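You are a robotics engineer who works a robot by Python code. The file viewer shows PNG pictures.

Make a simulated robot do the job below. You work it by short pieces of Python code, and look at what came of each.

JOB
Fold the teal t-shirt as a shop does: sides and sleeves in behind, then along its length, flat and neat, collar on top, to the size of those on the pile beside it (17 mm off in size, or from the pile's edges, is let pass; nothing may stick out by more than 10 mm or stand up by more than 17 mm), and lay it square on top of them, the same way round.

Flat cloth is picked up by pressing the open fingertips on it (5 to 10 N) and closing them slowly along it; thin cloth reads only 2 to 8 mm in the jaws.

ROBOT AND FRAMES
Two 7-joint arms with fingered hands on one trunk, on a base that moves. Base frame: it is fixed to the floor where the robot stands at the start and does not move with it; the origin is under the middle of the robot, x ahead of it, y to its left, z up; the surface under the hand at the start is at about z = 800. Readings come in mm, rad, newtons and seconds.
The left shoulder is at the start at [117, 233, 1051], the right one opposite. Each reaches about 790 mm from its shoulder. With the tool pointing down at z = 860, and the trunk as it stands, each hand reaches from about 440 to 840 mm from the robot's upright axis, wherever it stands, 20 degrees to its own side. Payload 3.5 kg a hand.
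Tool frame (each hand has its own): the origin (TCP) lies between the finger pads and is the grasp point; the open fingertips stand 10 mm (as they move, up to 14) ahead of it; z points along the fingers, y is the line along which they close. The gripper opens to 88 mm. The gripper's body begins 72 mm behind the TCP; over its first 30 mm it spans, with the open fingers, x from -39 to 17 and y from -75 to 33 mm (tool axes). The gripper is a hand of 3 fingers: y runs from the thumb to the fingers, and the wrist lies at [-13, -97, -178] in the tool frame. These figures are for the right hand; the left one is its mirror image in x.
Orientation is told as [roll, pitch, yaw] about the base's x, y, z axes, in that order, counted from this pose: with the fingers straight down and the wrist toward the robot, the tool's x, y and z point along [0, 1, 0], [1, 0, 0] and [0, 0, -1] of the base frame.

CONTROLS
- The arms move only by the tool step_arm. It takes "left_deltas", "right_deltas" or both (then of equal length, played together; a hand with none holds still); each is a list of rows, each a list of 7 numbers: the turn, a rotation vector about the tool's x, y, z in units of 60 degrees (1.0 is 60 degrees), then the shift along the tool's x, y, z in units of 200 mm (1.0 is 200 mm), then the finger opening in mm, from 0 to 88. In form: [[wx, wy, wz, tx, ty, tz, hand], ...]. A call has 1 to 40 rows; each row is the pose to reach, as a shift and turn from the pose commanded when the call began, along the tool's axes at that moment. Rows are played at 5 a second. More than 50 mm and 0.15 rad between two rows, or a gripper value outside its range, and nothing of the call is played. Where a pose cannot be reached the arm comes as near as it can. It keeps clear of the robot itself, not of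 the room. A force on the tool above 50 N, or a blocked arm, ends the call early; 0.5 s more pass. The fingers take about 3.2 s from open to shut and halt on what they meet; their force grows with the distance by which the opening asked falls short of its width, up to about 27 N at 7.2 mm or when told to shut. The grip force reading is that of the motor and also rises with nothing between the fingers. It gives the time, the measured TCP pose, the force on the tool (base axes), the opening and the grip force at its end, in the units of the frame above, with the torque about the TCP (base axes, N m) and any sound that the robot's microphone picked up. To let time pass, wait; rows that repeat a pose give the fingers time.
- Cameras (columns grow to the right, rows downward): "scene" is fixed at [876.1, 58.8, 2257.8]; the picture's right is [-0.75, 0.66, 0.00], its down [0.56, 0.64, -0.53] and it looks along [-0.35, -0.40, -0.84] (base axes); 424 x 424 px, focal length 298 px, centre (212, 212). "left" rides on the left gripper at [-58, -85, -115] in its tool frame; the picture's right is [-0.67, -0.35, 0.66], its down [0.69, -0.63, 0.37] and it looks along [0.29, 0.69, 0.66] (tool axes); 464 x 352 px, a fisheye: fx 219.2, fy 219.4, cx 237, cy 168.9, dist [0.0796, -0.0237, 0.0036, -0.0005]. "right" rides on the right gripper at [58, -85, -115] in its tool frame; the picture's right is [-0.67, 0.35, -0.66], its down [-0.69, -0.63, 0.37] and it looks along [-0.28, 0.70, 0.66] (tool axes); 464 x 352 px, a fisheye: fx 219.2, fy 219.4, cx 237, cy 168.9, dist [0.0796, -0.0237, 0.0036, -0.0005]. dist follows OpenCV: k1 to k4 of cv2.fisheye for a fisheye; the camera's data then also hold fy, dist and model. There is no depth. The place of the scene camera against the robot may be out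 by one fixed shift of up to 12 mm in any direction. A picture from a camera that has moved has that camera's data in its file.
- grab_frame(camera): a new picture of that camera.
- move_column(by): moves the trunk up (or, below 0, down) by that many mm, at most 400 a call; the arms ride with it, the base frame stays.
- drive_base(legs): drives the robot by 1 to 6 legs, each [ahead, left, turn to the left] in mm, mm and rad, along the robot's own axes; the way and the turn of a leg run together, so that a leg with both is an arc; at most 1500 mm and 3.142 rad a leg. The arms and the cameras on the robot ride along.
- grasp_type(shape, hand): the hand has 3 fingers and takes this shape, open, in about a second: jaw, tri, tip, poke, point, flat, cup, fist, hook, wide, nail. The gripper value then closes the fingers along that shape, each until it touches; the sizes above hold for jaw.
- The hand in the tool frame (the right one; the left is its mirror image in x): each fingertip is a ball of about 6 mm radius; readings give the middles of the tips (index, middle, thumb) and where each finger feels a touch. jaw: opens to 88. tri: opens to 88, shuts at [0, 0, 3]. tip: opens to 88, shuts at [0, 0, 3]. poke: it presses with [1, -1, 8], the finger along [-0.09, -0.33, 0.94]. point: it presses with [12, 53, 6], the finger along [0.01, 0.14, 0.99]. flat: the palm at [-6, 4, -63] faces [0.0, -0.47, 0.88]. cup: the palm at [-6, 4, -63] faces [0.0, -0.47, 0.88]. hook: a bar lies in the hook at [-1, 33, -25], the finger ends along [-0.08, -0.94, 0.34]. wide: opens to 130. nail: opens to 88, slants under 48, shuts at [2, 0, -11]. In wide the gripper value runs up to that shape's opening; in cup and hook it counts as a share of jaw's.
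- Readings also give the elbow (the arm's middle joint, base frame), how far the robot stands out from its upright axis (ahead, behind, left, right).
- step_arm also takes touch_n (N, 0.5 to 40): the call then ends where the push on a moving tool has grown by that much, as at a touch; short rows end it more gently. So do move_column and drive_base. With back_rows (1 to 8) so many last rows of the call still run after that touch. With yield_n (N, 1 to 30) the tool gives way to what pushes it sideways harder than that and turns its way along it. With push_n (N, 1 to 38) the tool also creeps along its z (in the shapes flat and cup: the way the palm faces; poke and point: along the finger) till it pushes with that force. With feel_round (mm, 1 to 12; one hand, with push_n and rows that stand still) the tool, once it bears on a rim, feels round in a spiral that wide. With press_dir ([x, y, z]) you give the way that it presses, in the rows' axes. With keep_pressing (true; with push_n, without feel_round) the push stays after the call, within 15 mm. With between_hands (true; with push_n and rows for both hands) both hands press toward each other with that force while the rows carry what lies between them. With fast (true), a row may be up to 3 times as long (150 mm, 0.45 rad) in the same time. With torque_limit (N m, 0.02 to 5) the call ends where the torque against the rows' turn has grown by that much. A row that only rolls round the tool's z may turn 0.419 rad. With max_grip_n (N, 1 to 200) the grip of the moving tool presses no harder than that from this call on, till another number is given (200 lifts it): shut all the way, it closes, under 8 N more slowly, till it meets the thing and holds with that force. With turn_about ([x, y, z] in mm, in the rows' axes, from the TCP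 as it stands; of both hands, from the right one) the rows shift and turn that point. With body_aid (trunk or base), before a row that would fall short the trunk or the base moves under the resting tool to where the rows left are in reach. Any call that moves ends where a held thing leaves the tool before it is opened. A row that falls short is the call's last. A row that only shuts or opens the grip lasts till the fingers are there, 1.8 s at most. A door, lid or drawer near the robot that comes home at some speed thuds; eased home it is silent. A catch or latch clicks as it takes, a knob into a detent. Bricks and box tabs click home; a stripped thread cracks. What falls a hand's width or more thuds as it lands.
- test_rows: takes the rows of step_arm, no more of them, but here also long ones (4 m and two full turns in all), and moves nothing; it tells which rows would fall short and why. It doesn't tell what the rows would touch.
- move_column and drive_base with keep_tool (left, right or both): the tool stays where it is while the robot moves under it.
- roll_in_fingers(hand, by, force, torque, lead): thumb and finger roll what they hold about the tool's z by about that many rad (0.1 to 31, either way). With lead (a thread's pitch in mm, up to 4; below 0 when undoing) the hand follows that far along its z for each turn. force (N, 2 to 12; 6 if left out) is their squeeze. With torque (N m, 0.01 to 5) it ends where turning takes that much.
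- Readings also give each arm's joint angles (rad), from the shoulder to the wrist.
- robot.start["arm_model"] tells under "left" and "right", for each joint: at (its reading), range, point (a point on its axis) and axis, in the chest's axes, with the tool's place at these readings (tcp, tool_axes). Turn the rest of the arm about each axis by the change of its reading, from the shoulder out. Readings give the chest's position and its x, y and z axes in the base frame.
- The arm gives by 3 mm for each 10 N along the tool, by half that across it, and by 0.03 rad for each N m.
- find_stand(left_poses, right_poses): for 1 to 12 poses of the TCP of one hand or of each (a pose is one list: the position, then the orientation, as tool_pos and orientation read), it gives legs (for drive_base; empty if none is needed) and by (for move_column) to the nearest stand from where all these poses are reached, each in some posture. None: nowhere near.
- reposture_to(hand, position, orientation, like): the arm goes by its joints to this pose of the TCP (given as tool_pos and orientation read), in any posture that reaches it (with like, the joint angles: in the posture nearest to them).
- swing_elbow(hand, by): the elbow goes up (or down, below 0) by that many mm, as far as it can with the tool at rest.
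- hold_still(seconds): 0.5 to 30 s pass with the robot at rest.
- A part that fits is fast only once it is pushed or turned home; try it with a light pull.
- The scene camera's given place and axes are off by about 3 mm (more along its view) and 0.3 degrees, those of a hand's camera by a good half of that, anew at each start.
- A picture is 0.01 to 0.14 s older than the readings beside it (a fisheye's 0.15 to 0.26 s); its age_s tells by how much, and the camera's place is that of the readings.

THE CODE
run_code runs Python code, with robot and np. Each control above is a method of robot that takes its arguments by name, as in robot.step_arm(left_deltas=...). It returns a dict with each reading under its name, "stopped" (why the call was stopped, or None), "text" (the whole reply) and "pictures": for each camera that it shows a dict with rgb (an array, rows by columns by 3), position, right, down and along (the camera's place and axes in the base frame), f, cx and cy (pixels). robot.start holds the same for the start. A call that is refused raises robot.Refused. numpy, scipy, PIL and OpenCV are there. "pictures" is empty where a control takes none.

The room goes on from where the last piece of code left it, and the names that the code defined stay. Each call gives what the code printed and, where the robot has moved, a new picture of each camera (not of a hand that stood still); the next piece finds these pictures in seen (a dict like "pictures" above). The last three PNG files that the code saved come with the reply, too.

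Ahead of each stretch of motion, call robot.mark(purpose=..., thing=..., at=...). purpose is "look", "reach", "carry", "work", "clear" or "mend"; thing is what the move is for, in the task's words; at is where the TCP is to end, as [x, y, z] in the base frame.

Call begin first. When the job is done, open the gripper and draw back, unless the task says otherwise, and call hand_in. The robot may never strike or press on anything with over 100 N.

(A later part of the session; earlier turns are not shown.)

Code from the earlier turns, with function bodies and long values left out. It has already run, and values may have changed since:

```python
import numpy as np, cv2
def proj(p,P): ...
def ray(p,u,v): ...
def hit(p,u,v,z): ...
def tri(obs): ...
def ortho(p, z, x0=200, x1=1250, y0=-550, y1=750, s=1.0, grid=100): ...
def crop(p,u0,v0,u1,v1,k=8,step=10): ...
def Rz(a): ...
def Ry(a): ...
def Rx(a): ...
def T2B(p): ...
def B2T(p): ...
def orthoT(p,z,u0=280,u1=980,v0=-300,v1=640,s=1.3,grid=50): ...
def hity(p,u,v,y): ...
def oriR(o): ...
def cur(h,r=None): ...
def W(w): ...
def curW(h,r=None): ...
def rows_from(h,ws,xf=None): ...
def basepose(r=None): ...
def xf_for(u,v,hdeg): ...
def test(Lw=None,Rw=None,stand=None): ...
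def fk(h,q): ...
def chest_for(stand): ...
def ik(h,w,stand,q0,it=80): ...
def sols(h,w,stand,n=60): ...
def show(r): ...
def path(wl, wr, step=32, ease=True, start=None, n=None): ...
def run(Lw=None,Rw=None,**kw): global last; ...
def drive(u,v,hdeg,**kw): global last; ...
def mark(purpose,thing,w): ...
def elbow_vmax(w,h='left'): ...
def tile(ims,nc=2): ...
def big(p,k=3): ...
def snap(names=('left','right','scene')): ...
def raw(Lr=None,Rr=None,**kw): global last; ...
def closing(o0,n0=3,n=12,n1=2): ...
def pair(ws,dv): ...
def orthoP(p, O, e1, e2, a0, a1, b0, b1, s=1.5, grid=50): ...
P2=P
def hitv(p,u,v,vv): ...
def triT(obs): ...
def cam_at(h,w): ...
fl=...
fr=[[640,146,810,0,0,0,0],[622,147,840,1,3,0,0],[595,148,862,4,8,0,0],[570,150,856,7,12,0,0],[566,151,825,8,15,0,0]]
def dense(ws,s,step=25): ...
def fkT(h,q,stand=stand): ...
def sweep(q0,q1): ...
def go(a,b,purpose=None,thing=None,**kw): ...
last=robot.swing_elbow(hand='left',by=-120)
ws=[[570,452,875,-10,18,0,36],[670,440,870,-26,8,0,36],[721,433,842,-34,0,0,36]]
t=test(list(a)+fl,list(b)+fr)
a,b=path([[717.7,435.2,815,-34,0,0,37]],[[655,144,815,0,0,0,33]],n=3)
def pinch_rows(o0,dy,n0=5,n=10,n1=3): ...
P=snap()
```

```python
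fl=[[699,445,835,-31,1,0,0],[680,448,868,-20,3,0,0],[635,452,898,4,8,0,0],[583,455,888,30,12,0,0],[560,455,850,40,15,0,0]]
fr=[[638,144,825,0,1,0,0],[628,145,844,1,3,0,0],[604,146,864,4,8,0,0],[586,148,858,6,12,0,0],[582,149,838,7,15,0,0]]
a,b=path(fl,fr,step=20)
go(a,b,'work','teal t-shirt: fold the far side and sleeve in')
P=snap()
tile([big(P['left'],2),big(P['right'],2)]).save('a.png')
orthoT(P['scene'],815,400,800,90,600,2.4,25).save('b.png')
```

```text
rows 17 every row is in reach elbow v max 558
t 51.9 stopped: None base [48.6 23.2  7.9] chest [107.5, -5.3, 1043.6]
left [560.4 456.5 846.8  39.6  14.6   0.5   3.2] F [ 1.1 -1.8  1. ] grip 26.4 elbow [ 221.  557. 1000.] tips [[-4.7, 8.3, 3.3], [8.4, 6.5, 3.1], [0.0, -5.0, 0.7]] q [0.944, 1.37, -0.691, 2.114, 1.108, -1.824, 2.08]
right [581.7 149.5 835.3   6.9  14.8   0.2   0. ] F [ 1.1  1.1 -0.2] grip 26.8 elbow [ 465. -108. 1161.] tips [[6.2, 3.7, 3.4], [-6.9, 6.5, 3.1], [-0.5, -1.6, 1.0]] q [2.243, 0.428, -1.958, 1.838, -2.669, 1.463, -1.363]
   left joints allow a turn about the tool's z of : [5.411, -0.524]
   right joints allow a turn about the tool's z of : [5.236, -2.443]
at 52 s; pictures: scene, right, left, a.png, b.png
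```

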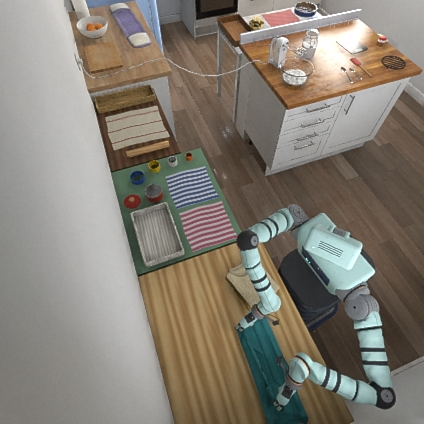

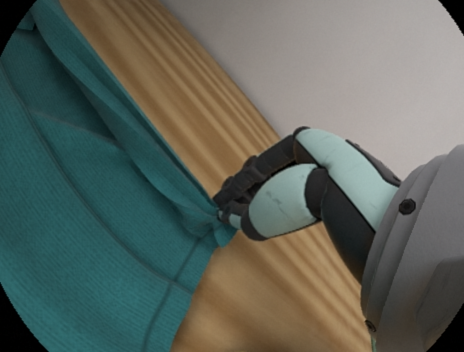

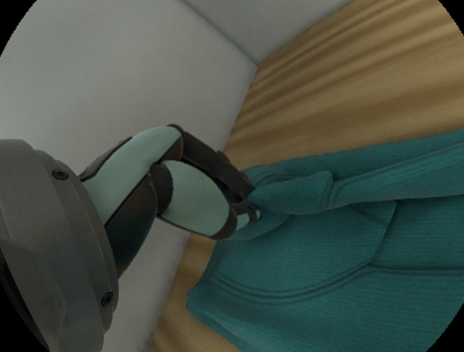

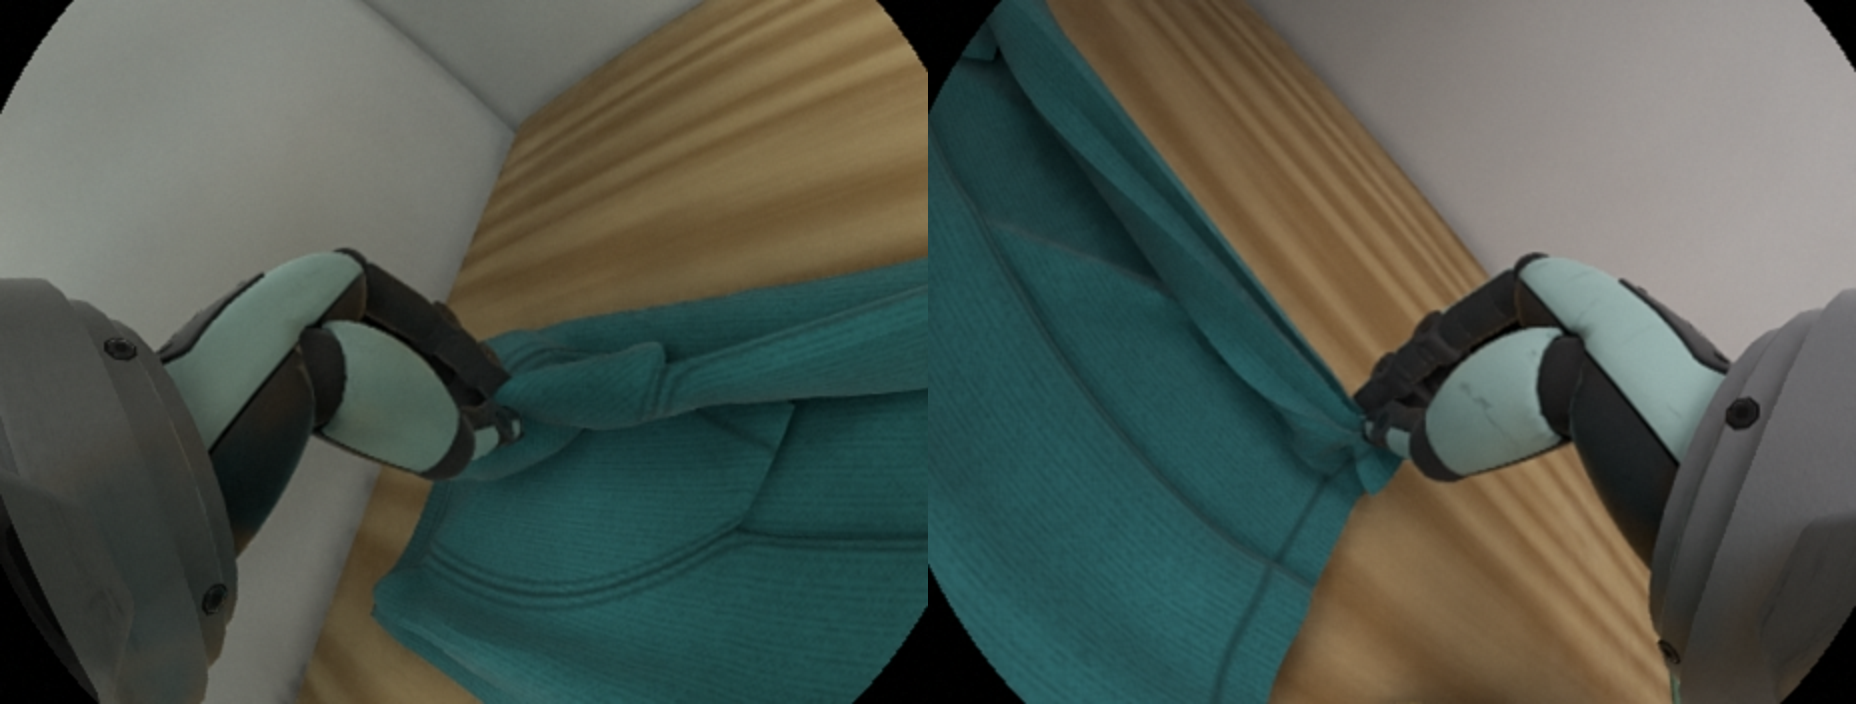

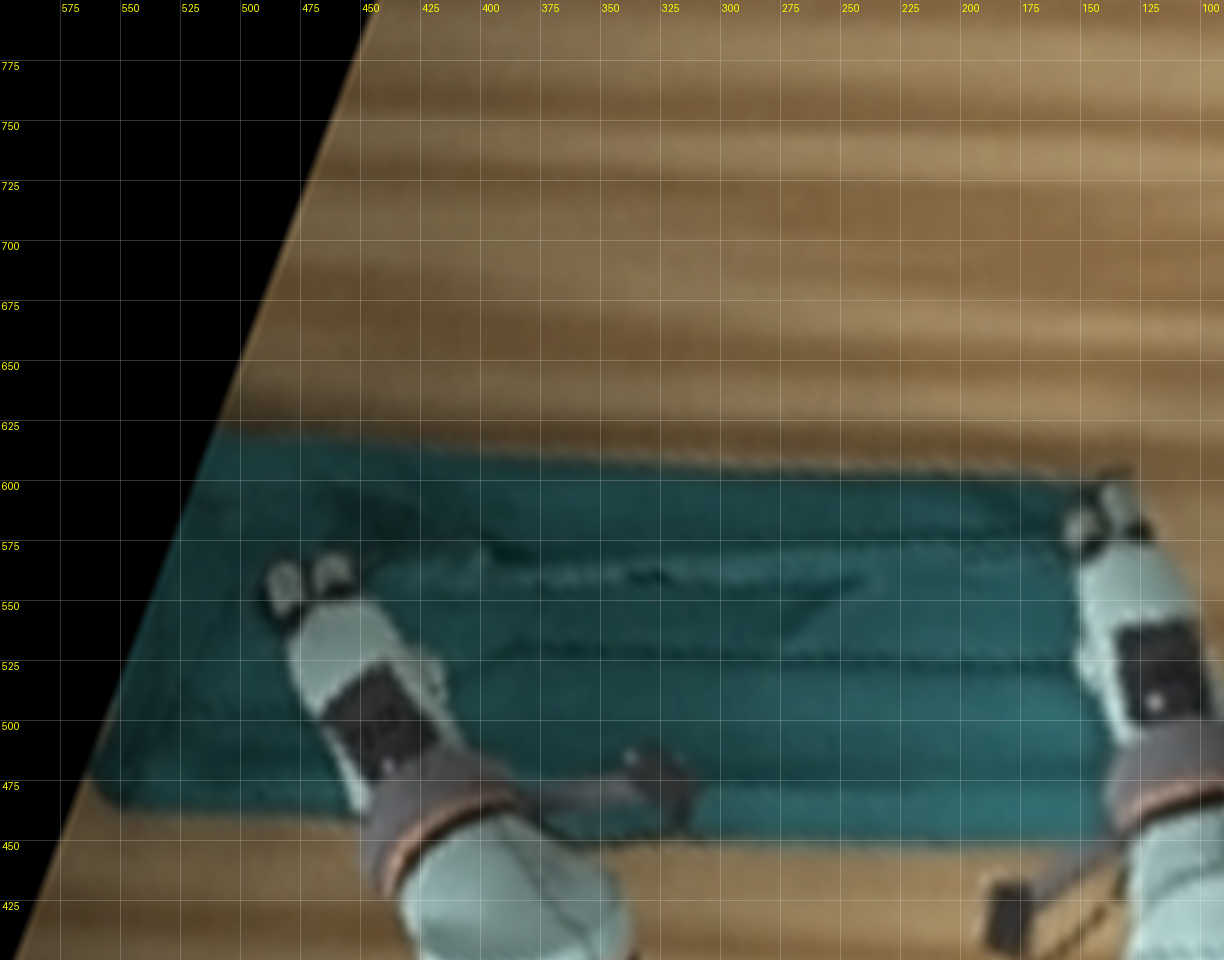

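```python
def bright(I,g=1.8): return I.point(lambda x:min(255,int(x*g)))
bright(crop(P['left'],170,120,464,330,5),2).save('a.png')
bright(crop(P['right'],0,0,280,300,4),1.7).save('b.png')
tile([bright(orthoT(P[k],825,420,680,100,600,1.8,25)) for k in('left','right')]).save('c.png')
```

```text
at 52 s; pictures: a.png, b.png, c.png
```

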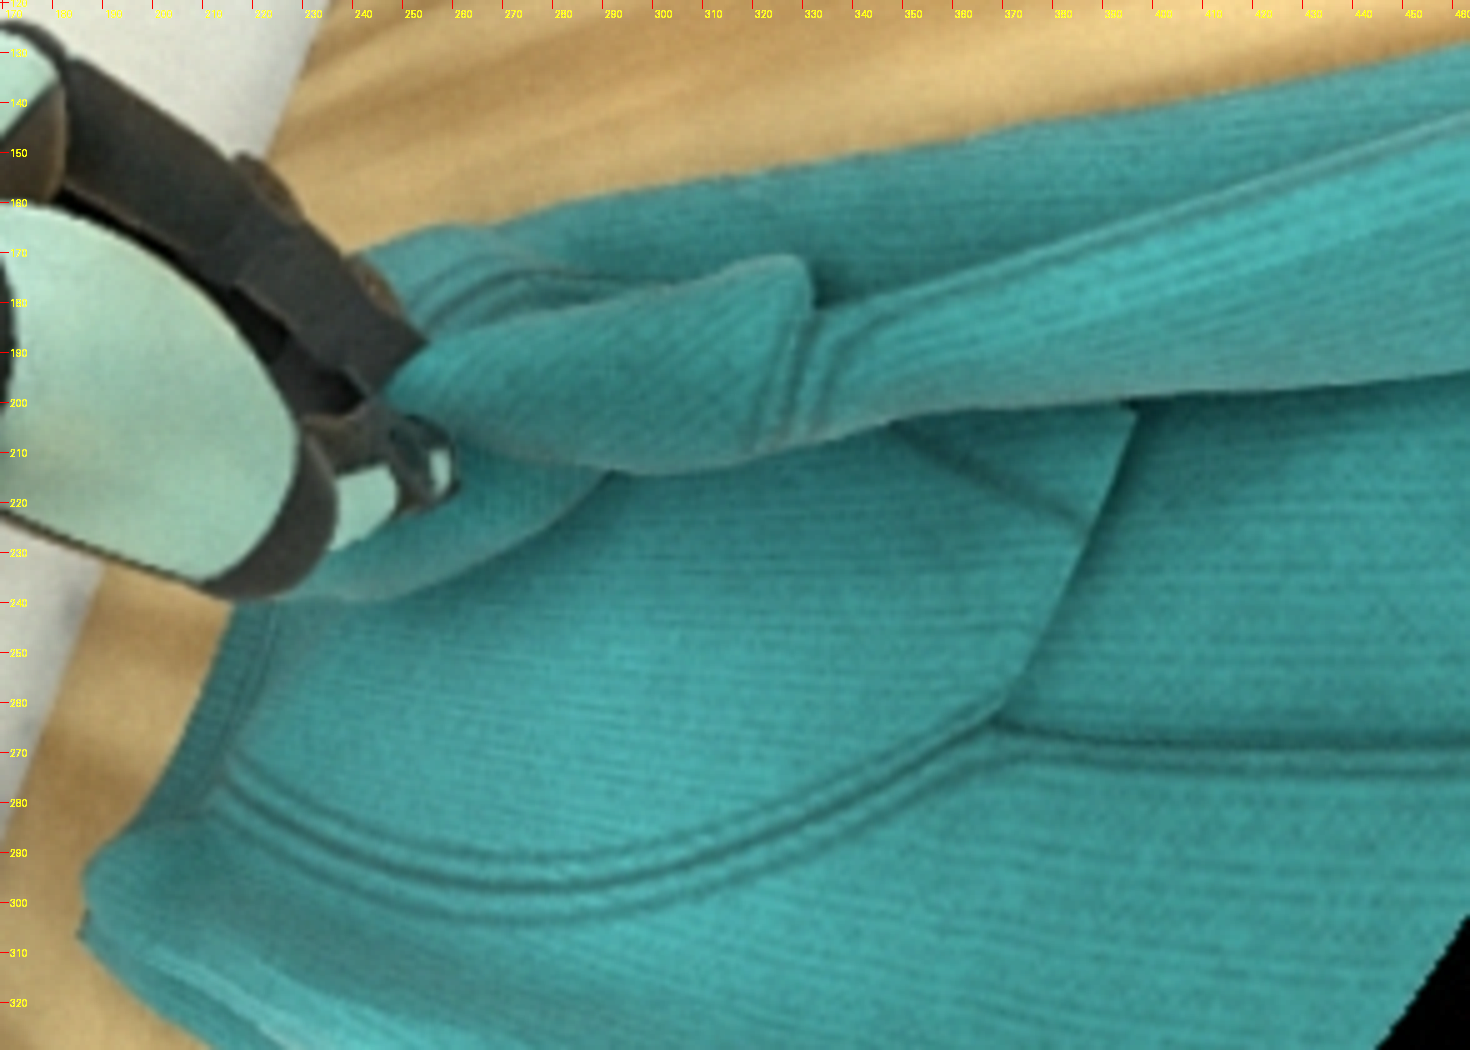

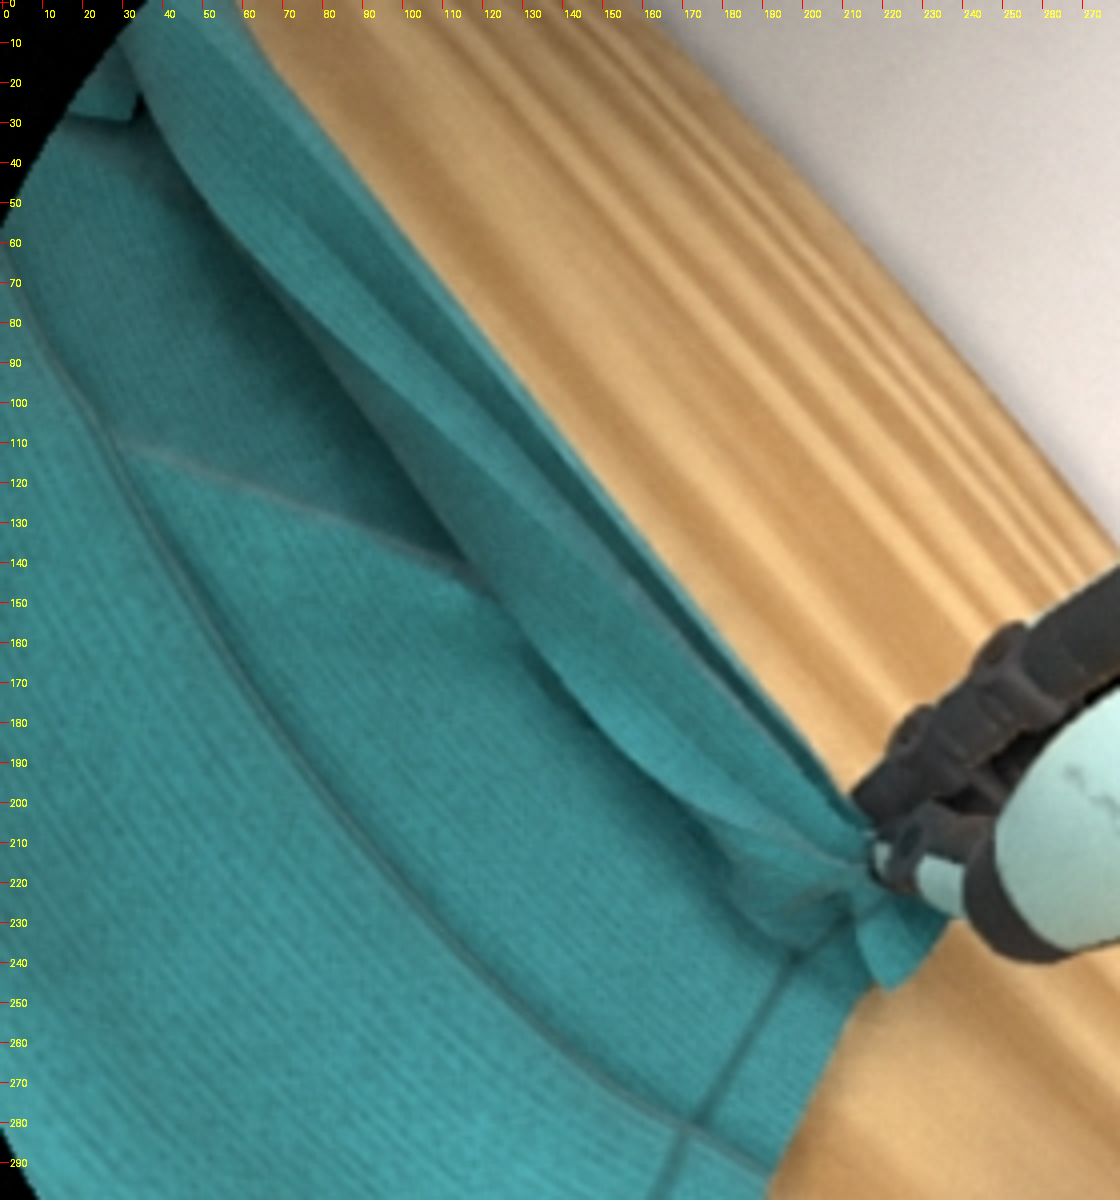

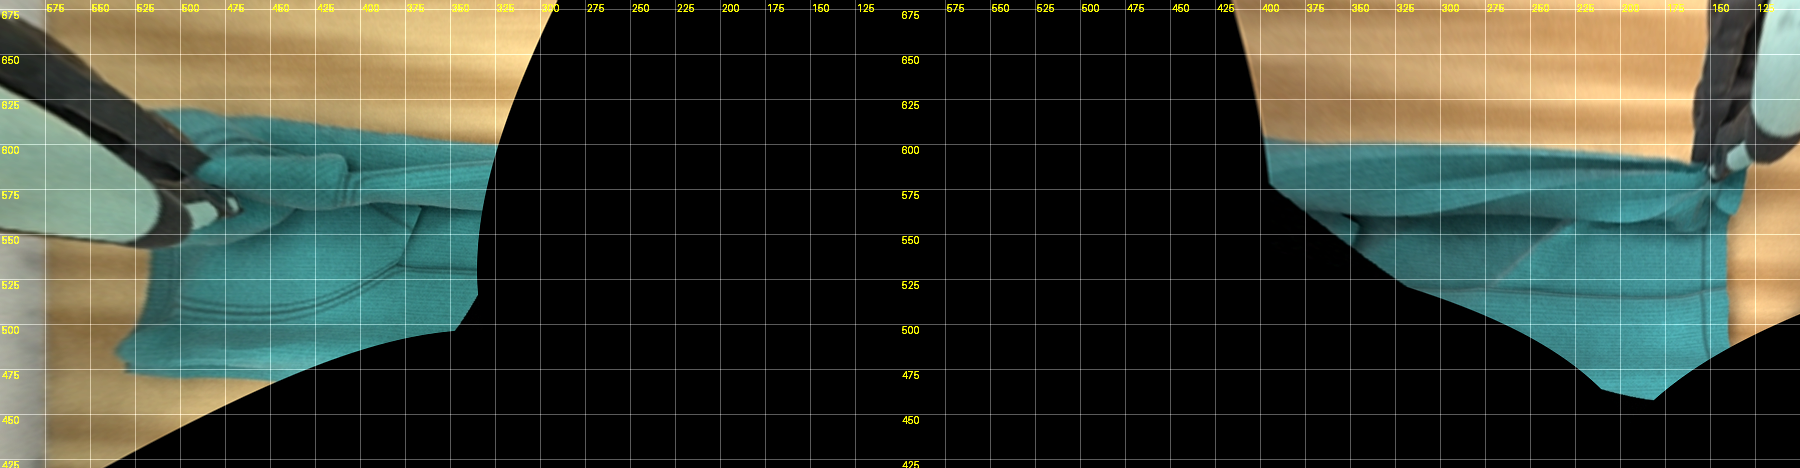

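```python
a,b=path([[575,452,885,33,15,0,0],[602,447,912,22,15,0,0]],[[588,148,856,6,15,0,0],[604,146,868,4,15,0,0]],step=16)
go(a,b,'mend','teal t-shirt: straighten the second flap')
def looks(z=815,g=1.6,box=(400,720,90,600)):
    global P
    P=snap()
    bright(tile([big(P['left'],2),big(P['right'],2)]),g).save('a.png')
    bright(orthoT(P['scene'],z,*box,2.4,25),g).save('b.png')
looks()
```

```text
rows 8 every row is in reach elbow v max 559
t 54.0 stopped: None base [48.6 23.2  7.9] chest [107.7, -5.3, 1043.6]
left [602.1 447.8 912.1  22.3  15.5  -0.2   3. ] F [-0.4  0.1 -0.2] grip 27.4 elbow [ 223.  559. 1025.] tips [[-4.7, 8.3, 3.3], [8.4, 6.5, 3.1], [0.0, -4.7, 1.3]] q [1.03, 1.417, -0.588, 2.004, 1.183, -1.492, 1.578]
right [604.5 145.9 868.5   4.1  15.2  -0.2   0. ] F [0.5 1.  0.5] grip 27.2 elbow [ 460. -116. 1178.] tips [[6.2, 3.7, 3.4], [-6.9, 6.5, 3.1], [-0.5, -1.6, 1.0]] q [2.29, 0.468, -1.937, 1.784, -2.578, 1.454, -1.445]
   left joints allow a turn about the tool's z of : [2.793, -0.873]
   right joints allow a turn about the tool's z of : [1.396, -1.222]
at 54 s; pictures: scene, right, left, a.png, b.png
```

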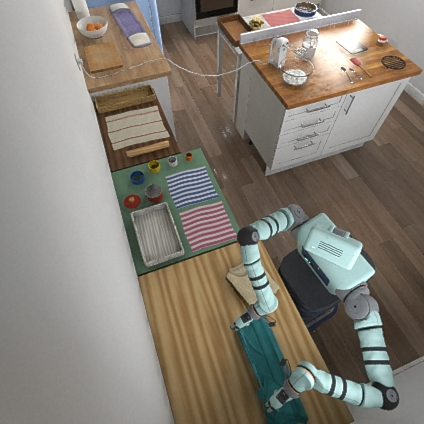

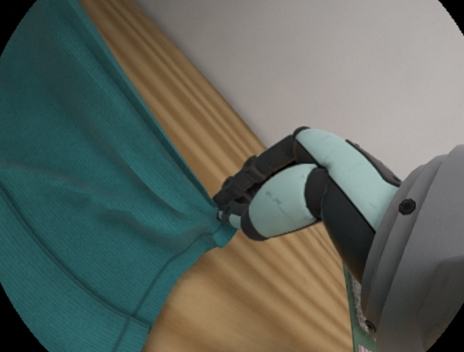

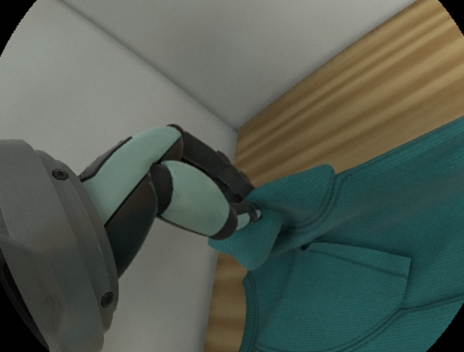

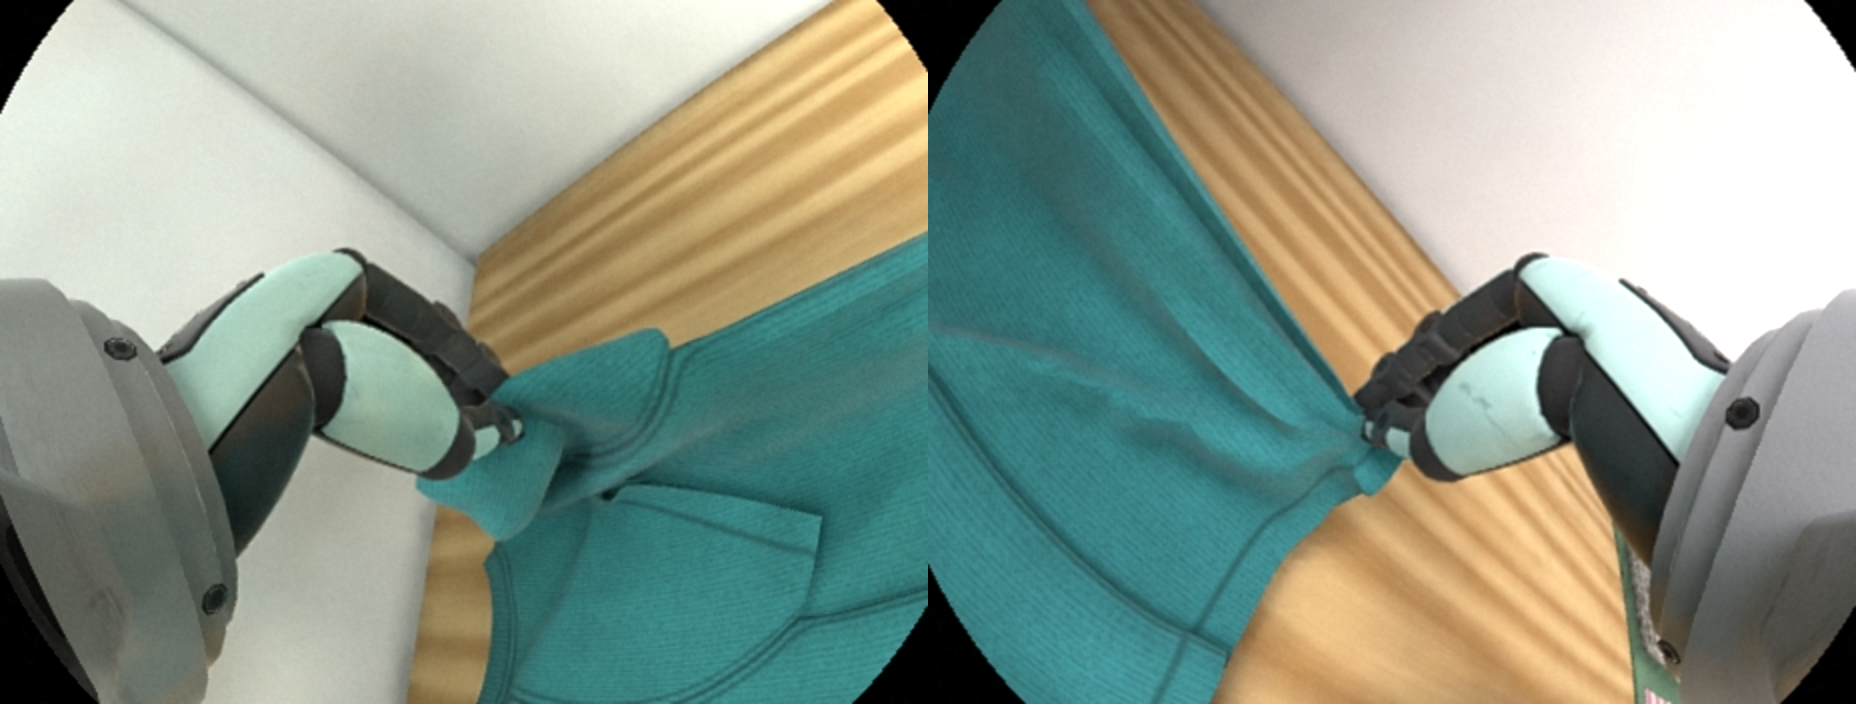

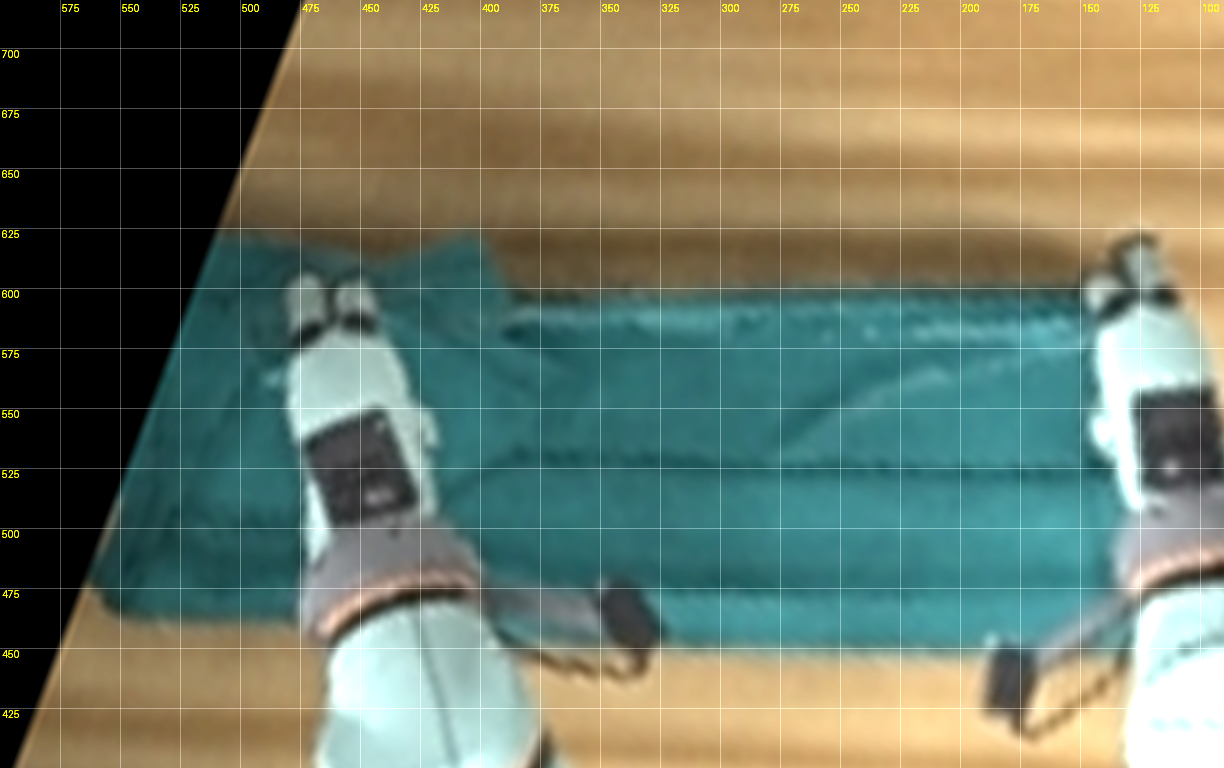

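```python
a,b=path([[620,446,882,20,16,0,0],[600,448,856,28,18,0,0],[562,452,842,38,20,0,0]],[[616,146,848,4,16,0,0],[602,147,836,5,18,0,0],[578,148,829,6,20,0,0]],step=14)
go(a,b,'work','teal t-shirt: lay the far side and sleeve on the back')
looks()
```

```text
rows 11 every row is in reach elbow v max 558
t 56.5 stopped: None base [48.6 23.2  7.9] chest [108.2, -5.3, 1041.6]
left [561.2 452.2 842.1  37.8  19.8   0.    3. ] F [ 1.8 -0.5 -0.1] grip 26.7 elbow [215. 557. 982.] tips [[-4.7, 8.3, 3.3], [8.4, 6.5, 3.1], [0.2, -5.0, 0.4]] q [0.862, 1.339, -0.648, 2.159, 0.956, -1.815, 2.082]
right [577.6 148.3 828.3   6.2  19.9   0.    0. ] F [ 0.5  0.5 -0.5] grip 26.7 elbow [ 454.  -85. 1168.] tips [[6.2, 3.7, 3.4], [-6.9, 6.5, 3.1], [-0.5, -1.6, 1.0]] q [2.307, 0.351, -2.053, 1.869, -2.731, 1.506, -1.218]
   left joints allow a turn about the tool's z of : [1.047, -0.524]
   right joints allow a turn about the tool's z of : [5.061, -0.524]
at 57 s; pictures: scene, right, left, a.png, b.png
```

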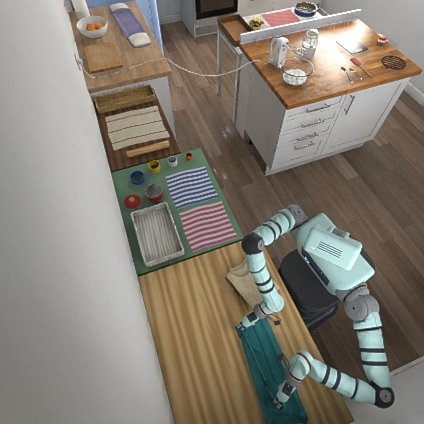

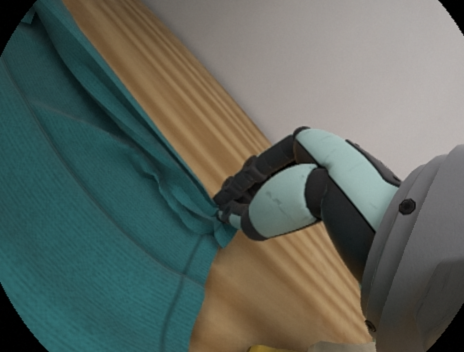

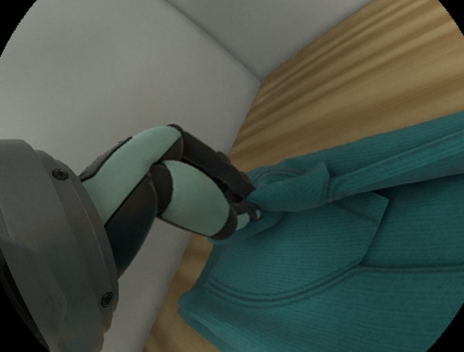

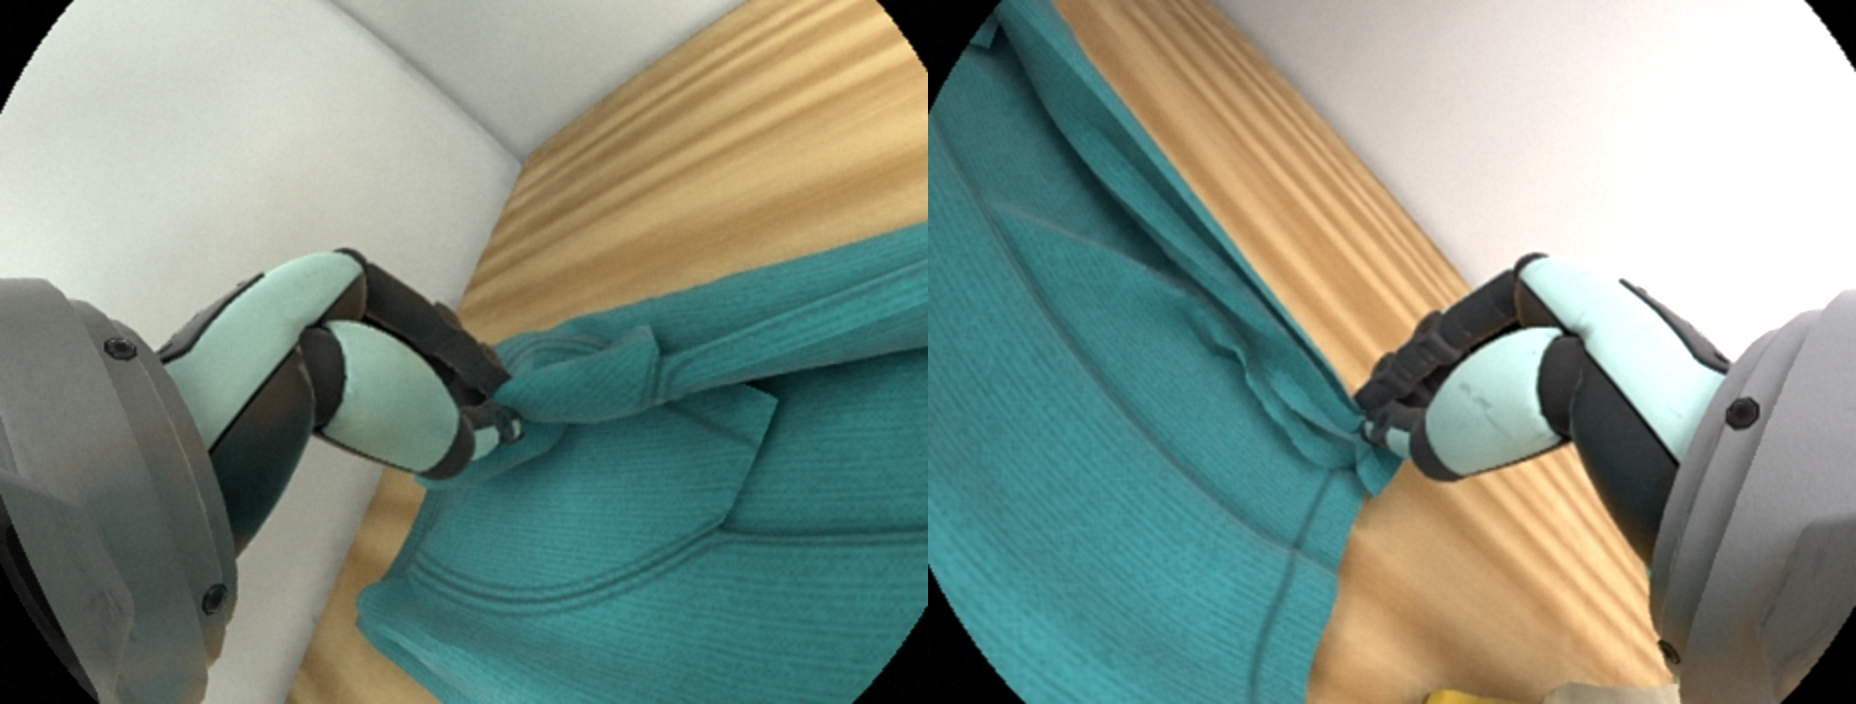

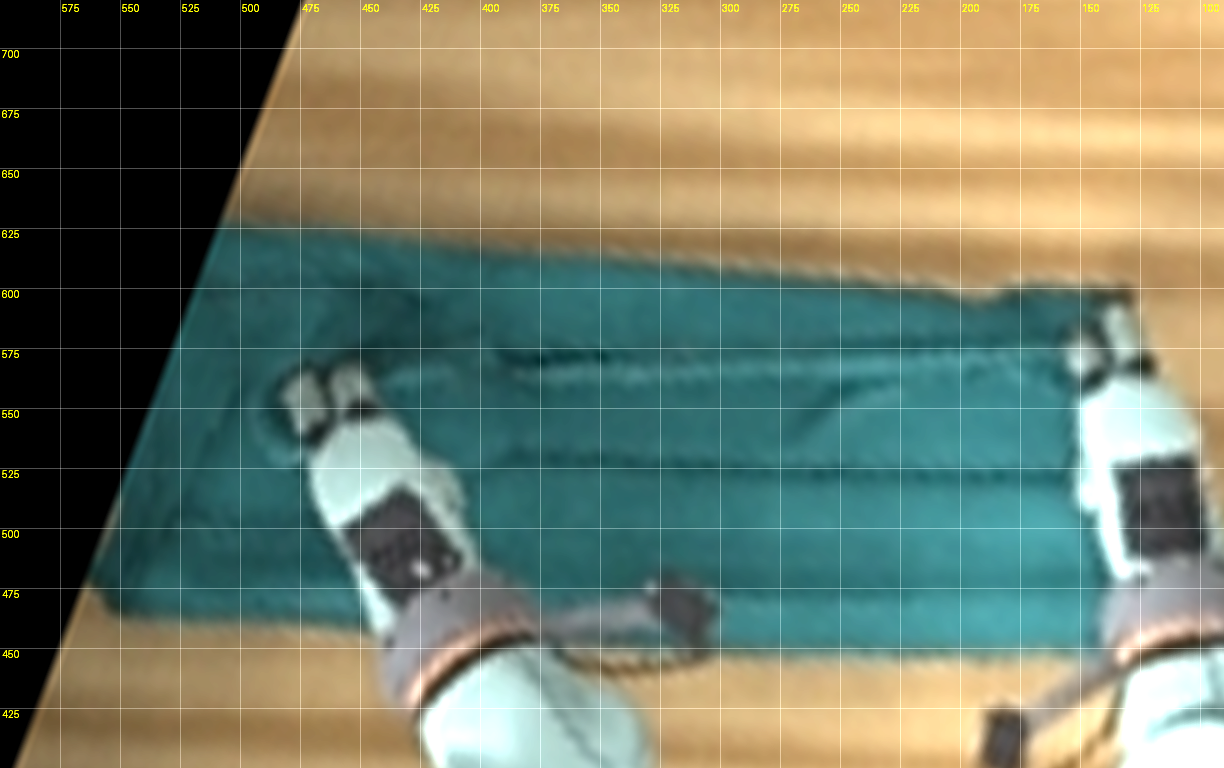

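```python
a=np.array([[562,452,838,38,17,0,6],[561,451,835,38,14,0,11],[558,449,833,38,11,0,15],[553,445,832,38,9,0,16],[546,439,832,38,8,0,16],[538,433,832,38,8,0,16],[530,427,832,38,8,0,16],[523,421,833,38,8,0,16],[517,416,836,38,8,0,16]],float)
b=np.array([[579,148,827,6,17,0,6],[579,148,826,6,14,0,11],[577,148,826,6,11,0,15],[572,148,825,6,9,0,16],[565,148,825,6,8,0,16],[558,148,825,6,8,0,16],[551,148,825,6,8,0,16],[545,148,826,6,8,0,16],[540,148,829,6,8,0,16]],float)
go(a,b,'work','teal t-shirt: stroke the sleeve and side flat')
looks()
```

```text
rows 9 every row is in reach elbow v max 560
t 58.7 stopped: None base [48.6 23.2  7.9] chest [108.0, -5.4, 1041.6]
left [516.9 415.5 836.   38.3   8.1   0.2  18. ] F [1.3 0.4 0.8] grip 0.1 elbow [215. 558. 994.] tips [[-5.3, 13.3, 4.3], [9.0, 14.7, 3.4], [-0.1, -15.4, 2.4]] q [0.899, 1.368, -0.639, 2.269, 1.293, -1.977, 2.204]
right [539.9 148.4 829.6   5.8   8.4  -0.1  18.5] F [ 0.7  0.5 -0.2] grip 0.1 elbow [ 457.  -99. 1174.] tips [[5.0, 13.4, 2.5], [-9.4, 14.5, 3.2], [0.3, -15.2, 1.8]] q [2.304, 0.405, -1.948, 1.901, -2.508, 1.44, -1.325]
   left joints allow a turn about the tool's z of : [5.585, -0.349]
   right joints allow a turn about the tool's z of : [5.236, -2.443]
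at 59 s; pictures: scene, right, left, a.png, b.png
```

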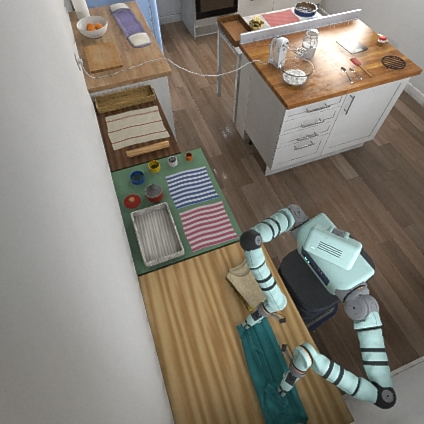

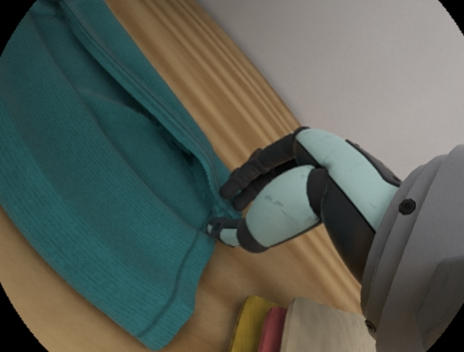

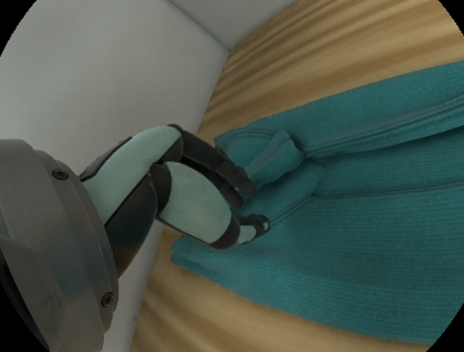

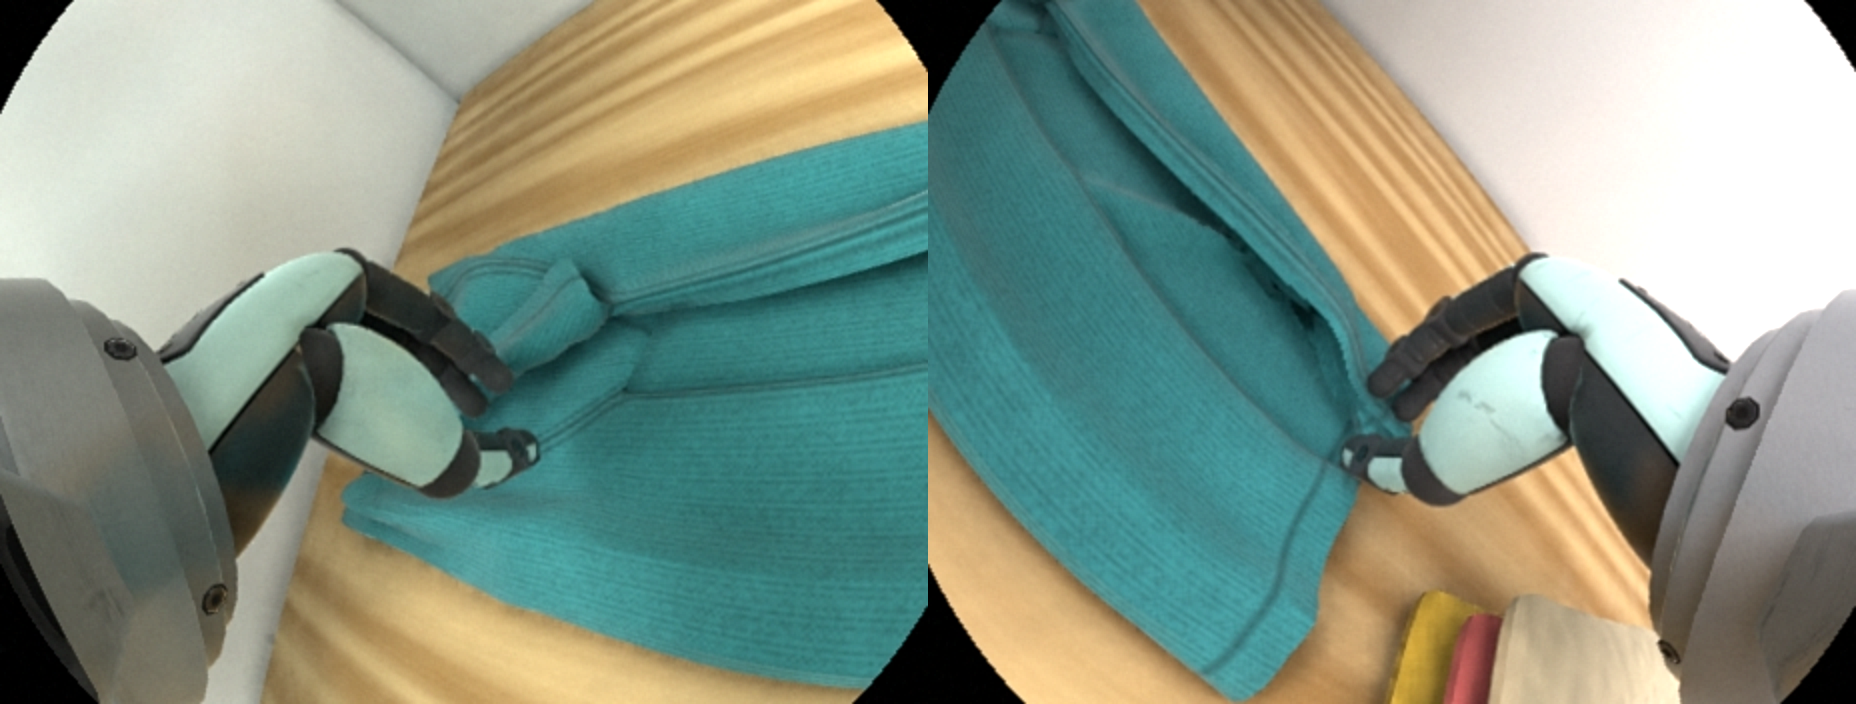

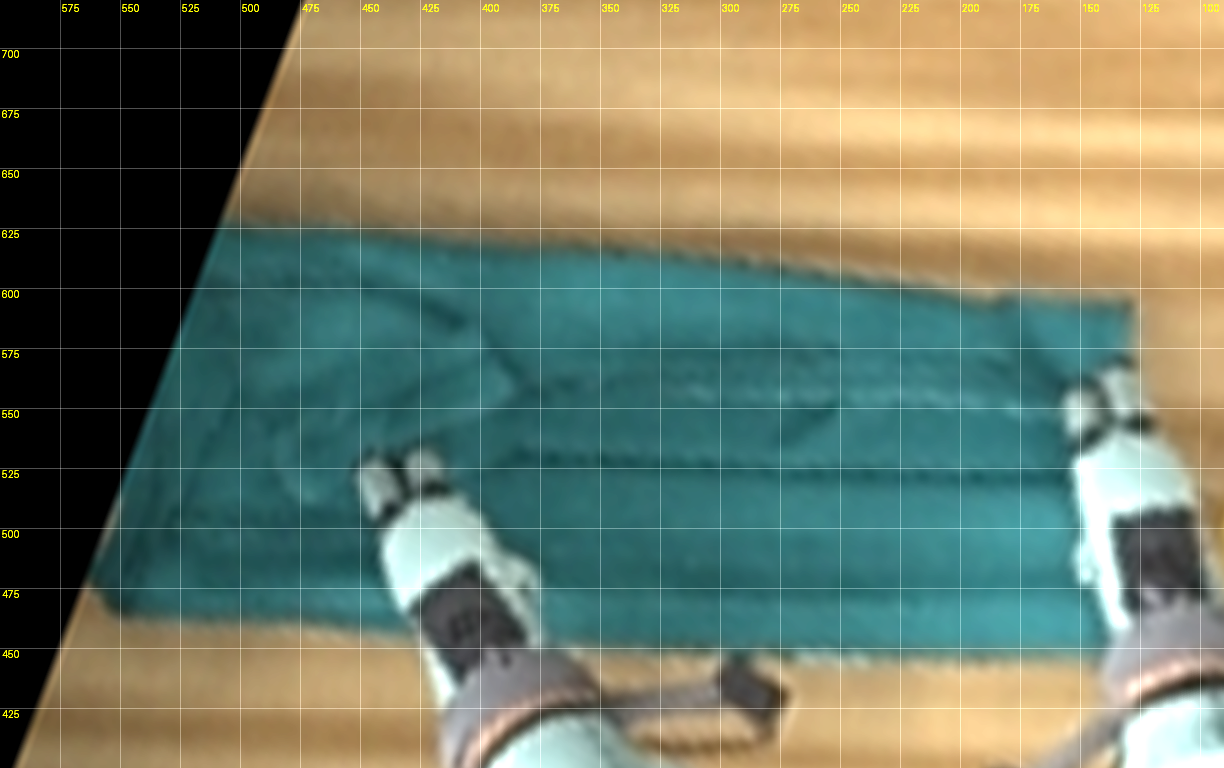

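```python
a,b=path([[512,413,865,38,6,0,22],[510,425,925,35,0,0,30]],[[536,148,858,6,6,0,22],[535,165,925,10,0,0,30]],step=26)
go(a,b,'clear','teal t-shirt')
looks()
tile([bright(orthoT(P[k],818,420,680,100,600,1.8,25)) for k in('left','right')]).save('c.png')
```

```text
rows 7 every row is in reach elbow v max 564
t 60.6 stopped: None base [48.6 23.2  7.9] chest [108.2, -5.4, 1041.6]
left [510.3 425.  924.8  34.6  -0.2  -0.1  31. ] F [ 0.9 -0.8 -1.6] grip 0.1 elbow [ 206.  565. 1053.] tips [[-4.7, 21.2, 2.6], [8.8, 21.4, 2.7], [0.6, -21.4, 1.7]] q [1.065, 1.524, -0.501, 2.185, 1.745, -1.976, 2.0]
right [535.7 164.4 924.7   9.9  -0.2   0.2  31. ] F [ 0.3  0.  -0.7] grip 0.2 elbow [ 442. -132. 1219.] tips [[5.6, 20.5, 2.7], [-8.5, 20.5, 2.6], [0.0, -21.3, 1.9]] q [2.419, 0.545, -1.782, 1.81, -2.124, 1.377, -1.717]
   left joints allow a turn about the tool's z of : [2.269, -0.698]
   right joints allow a turn about the tool's z of : [1.047, -1.047]
at 61 s; pictures: scene, right, left, a.png, b.png, c.png
```

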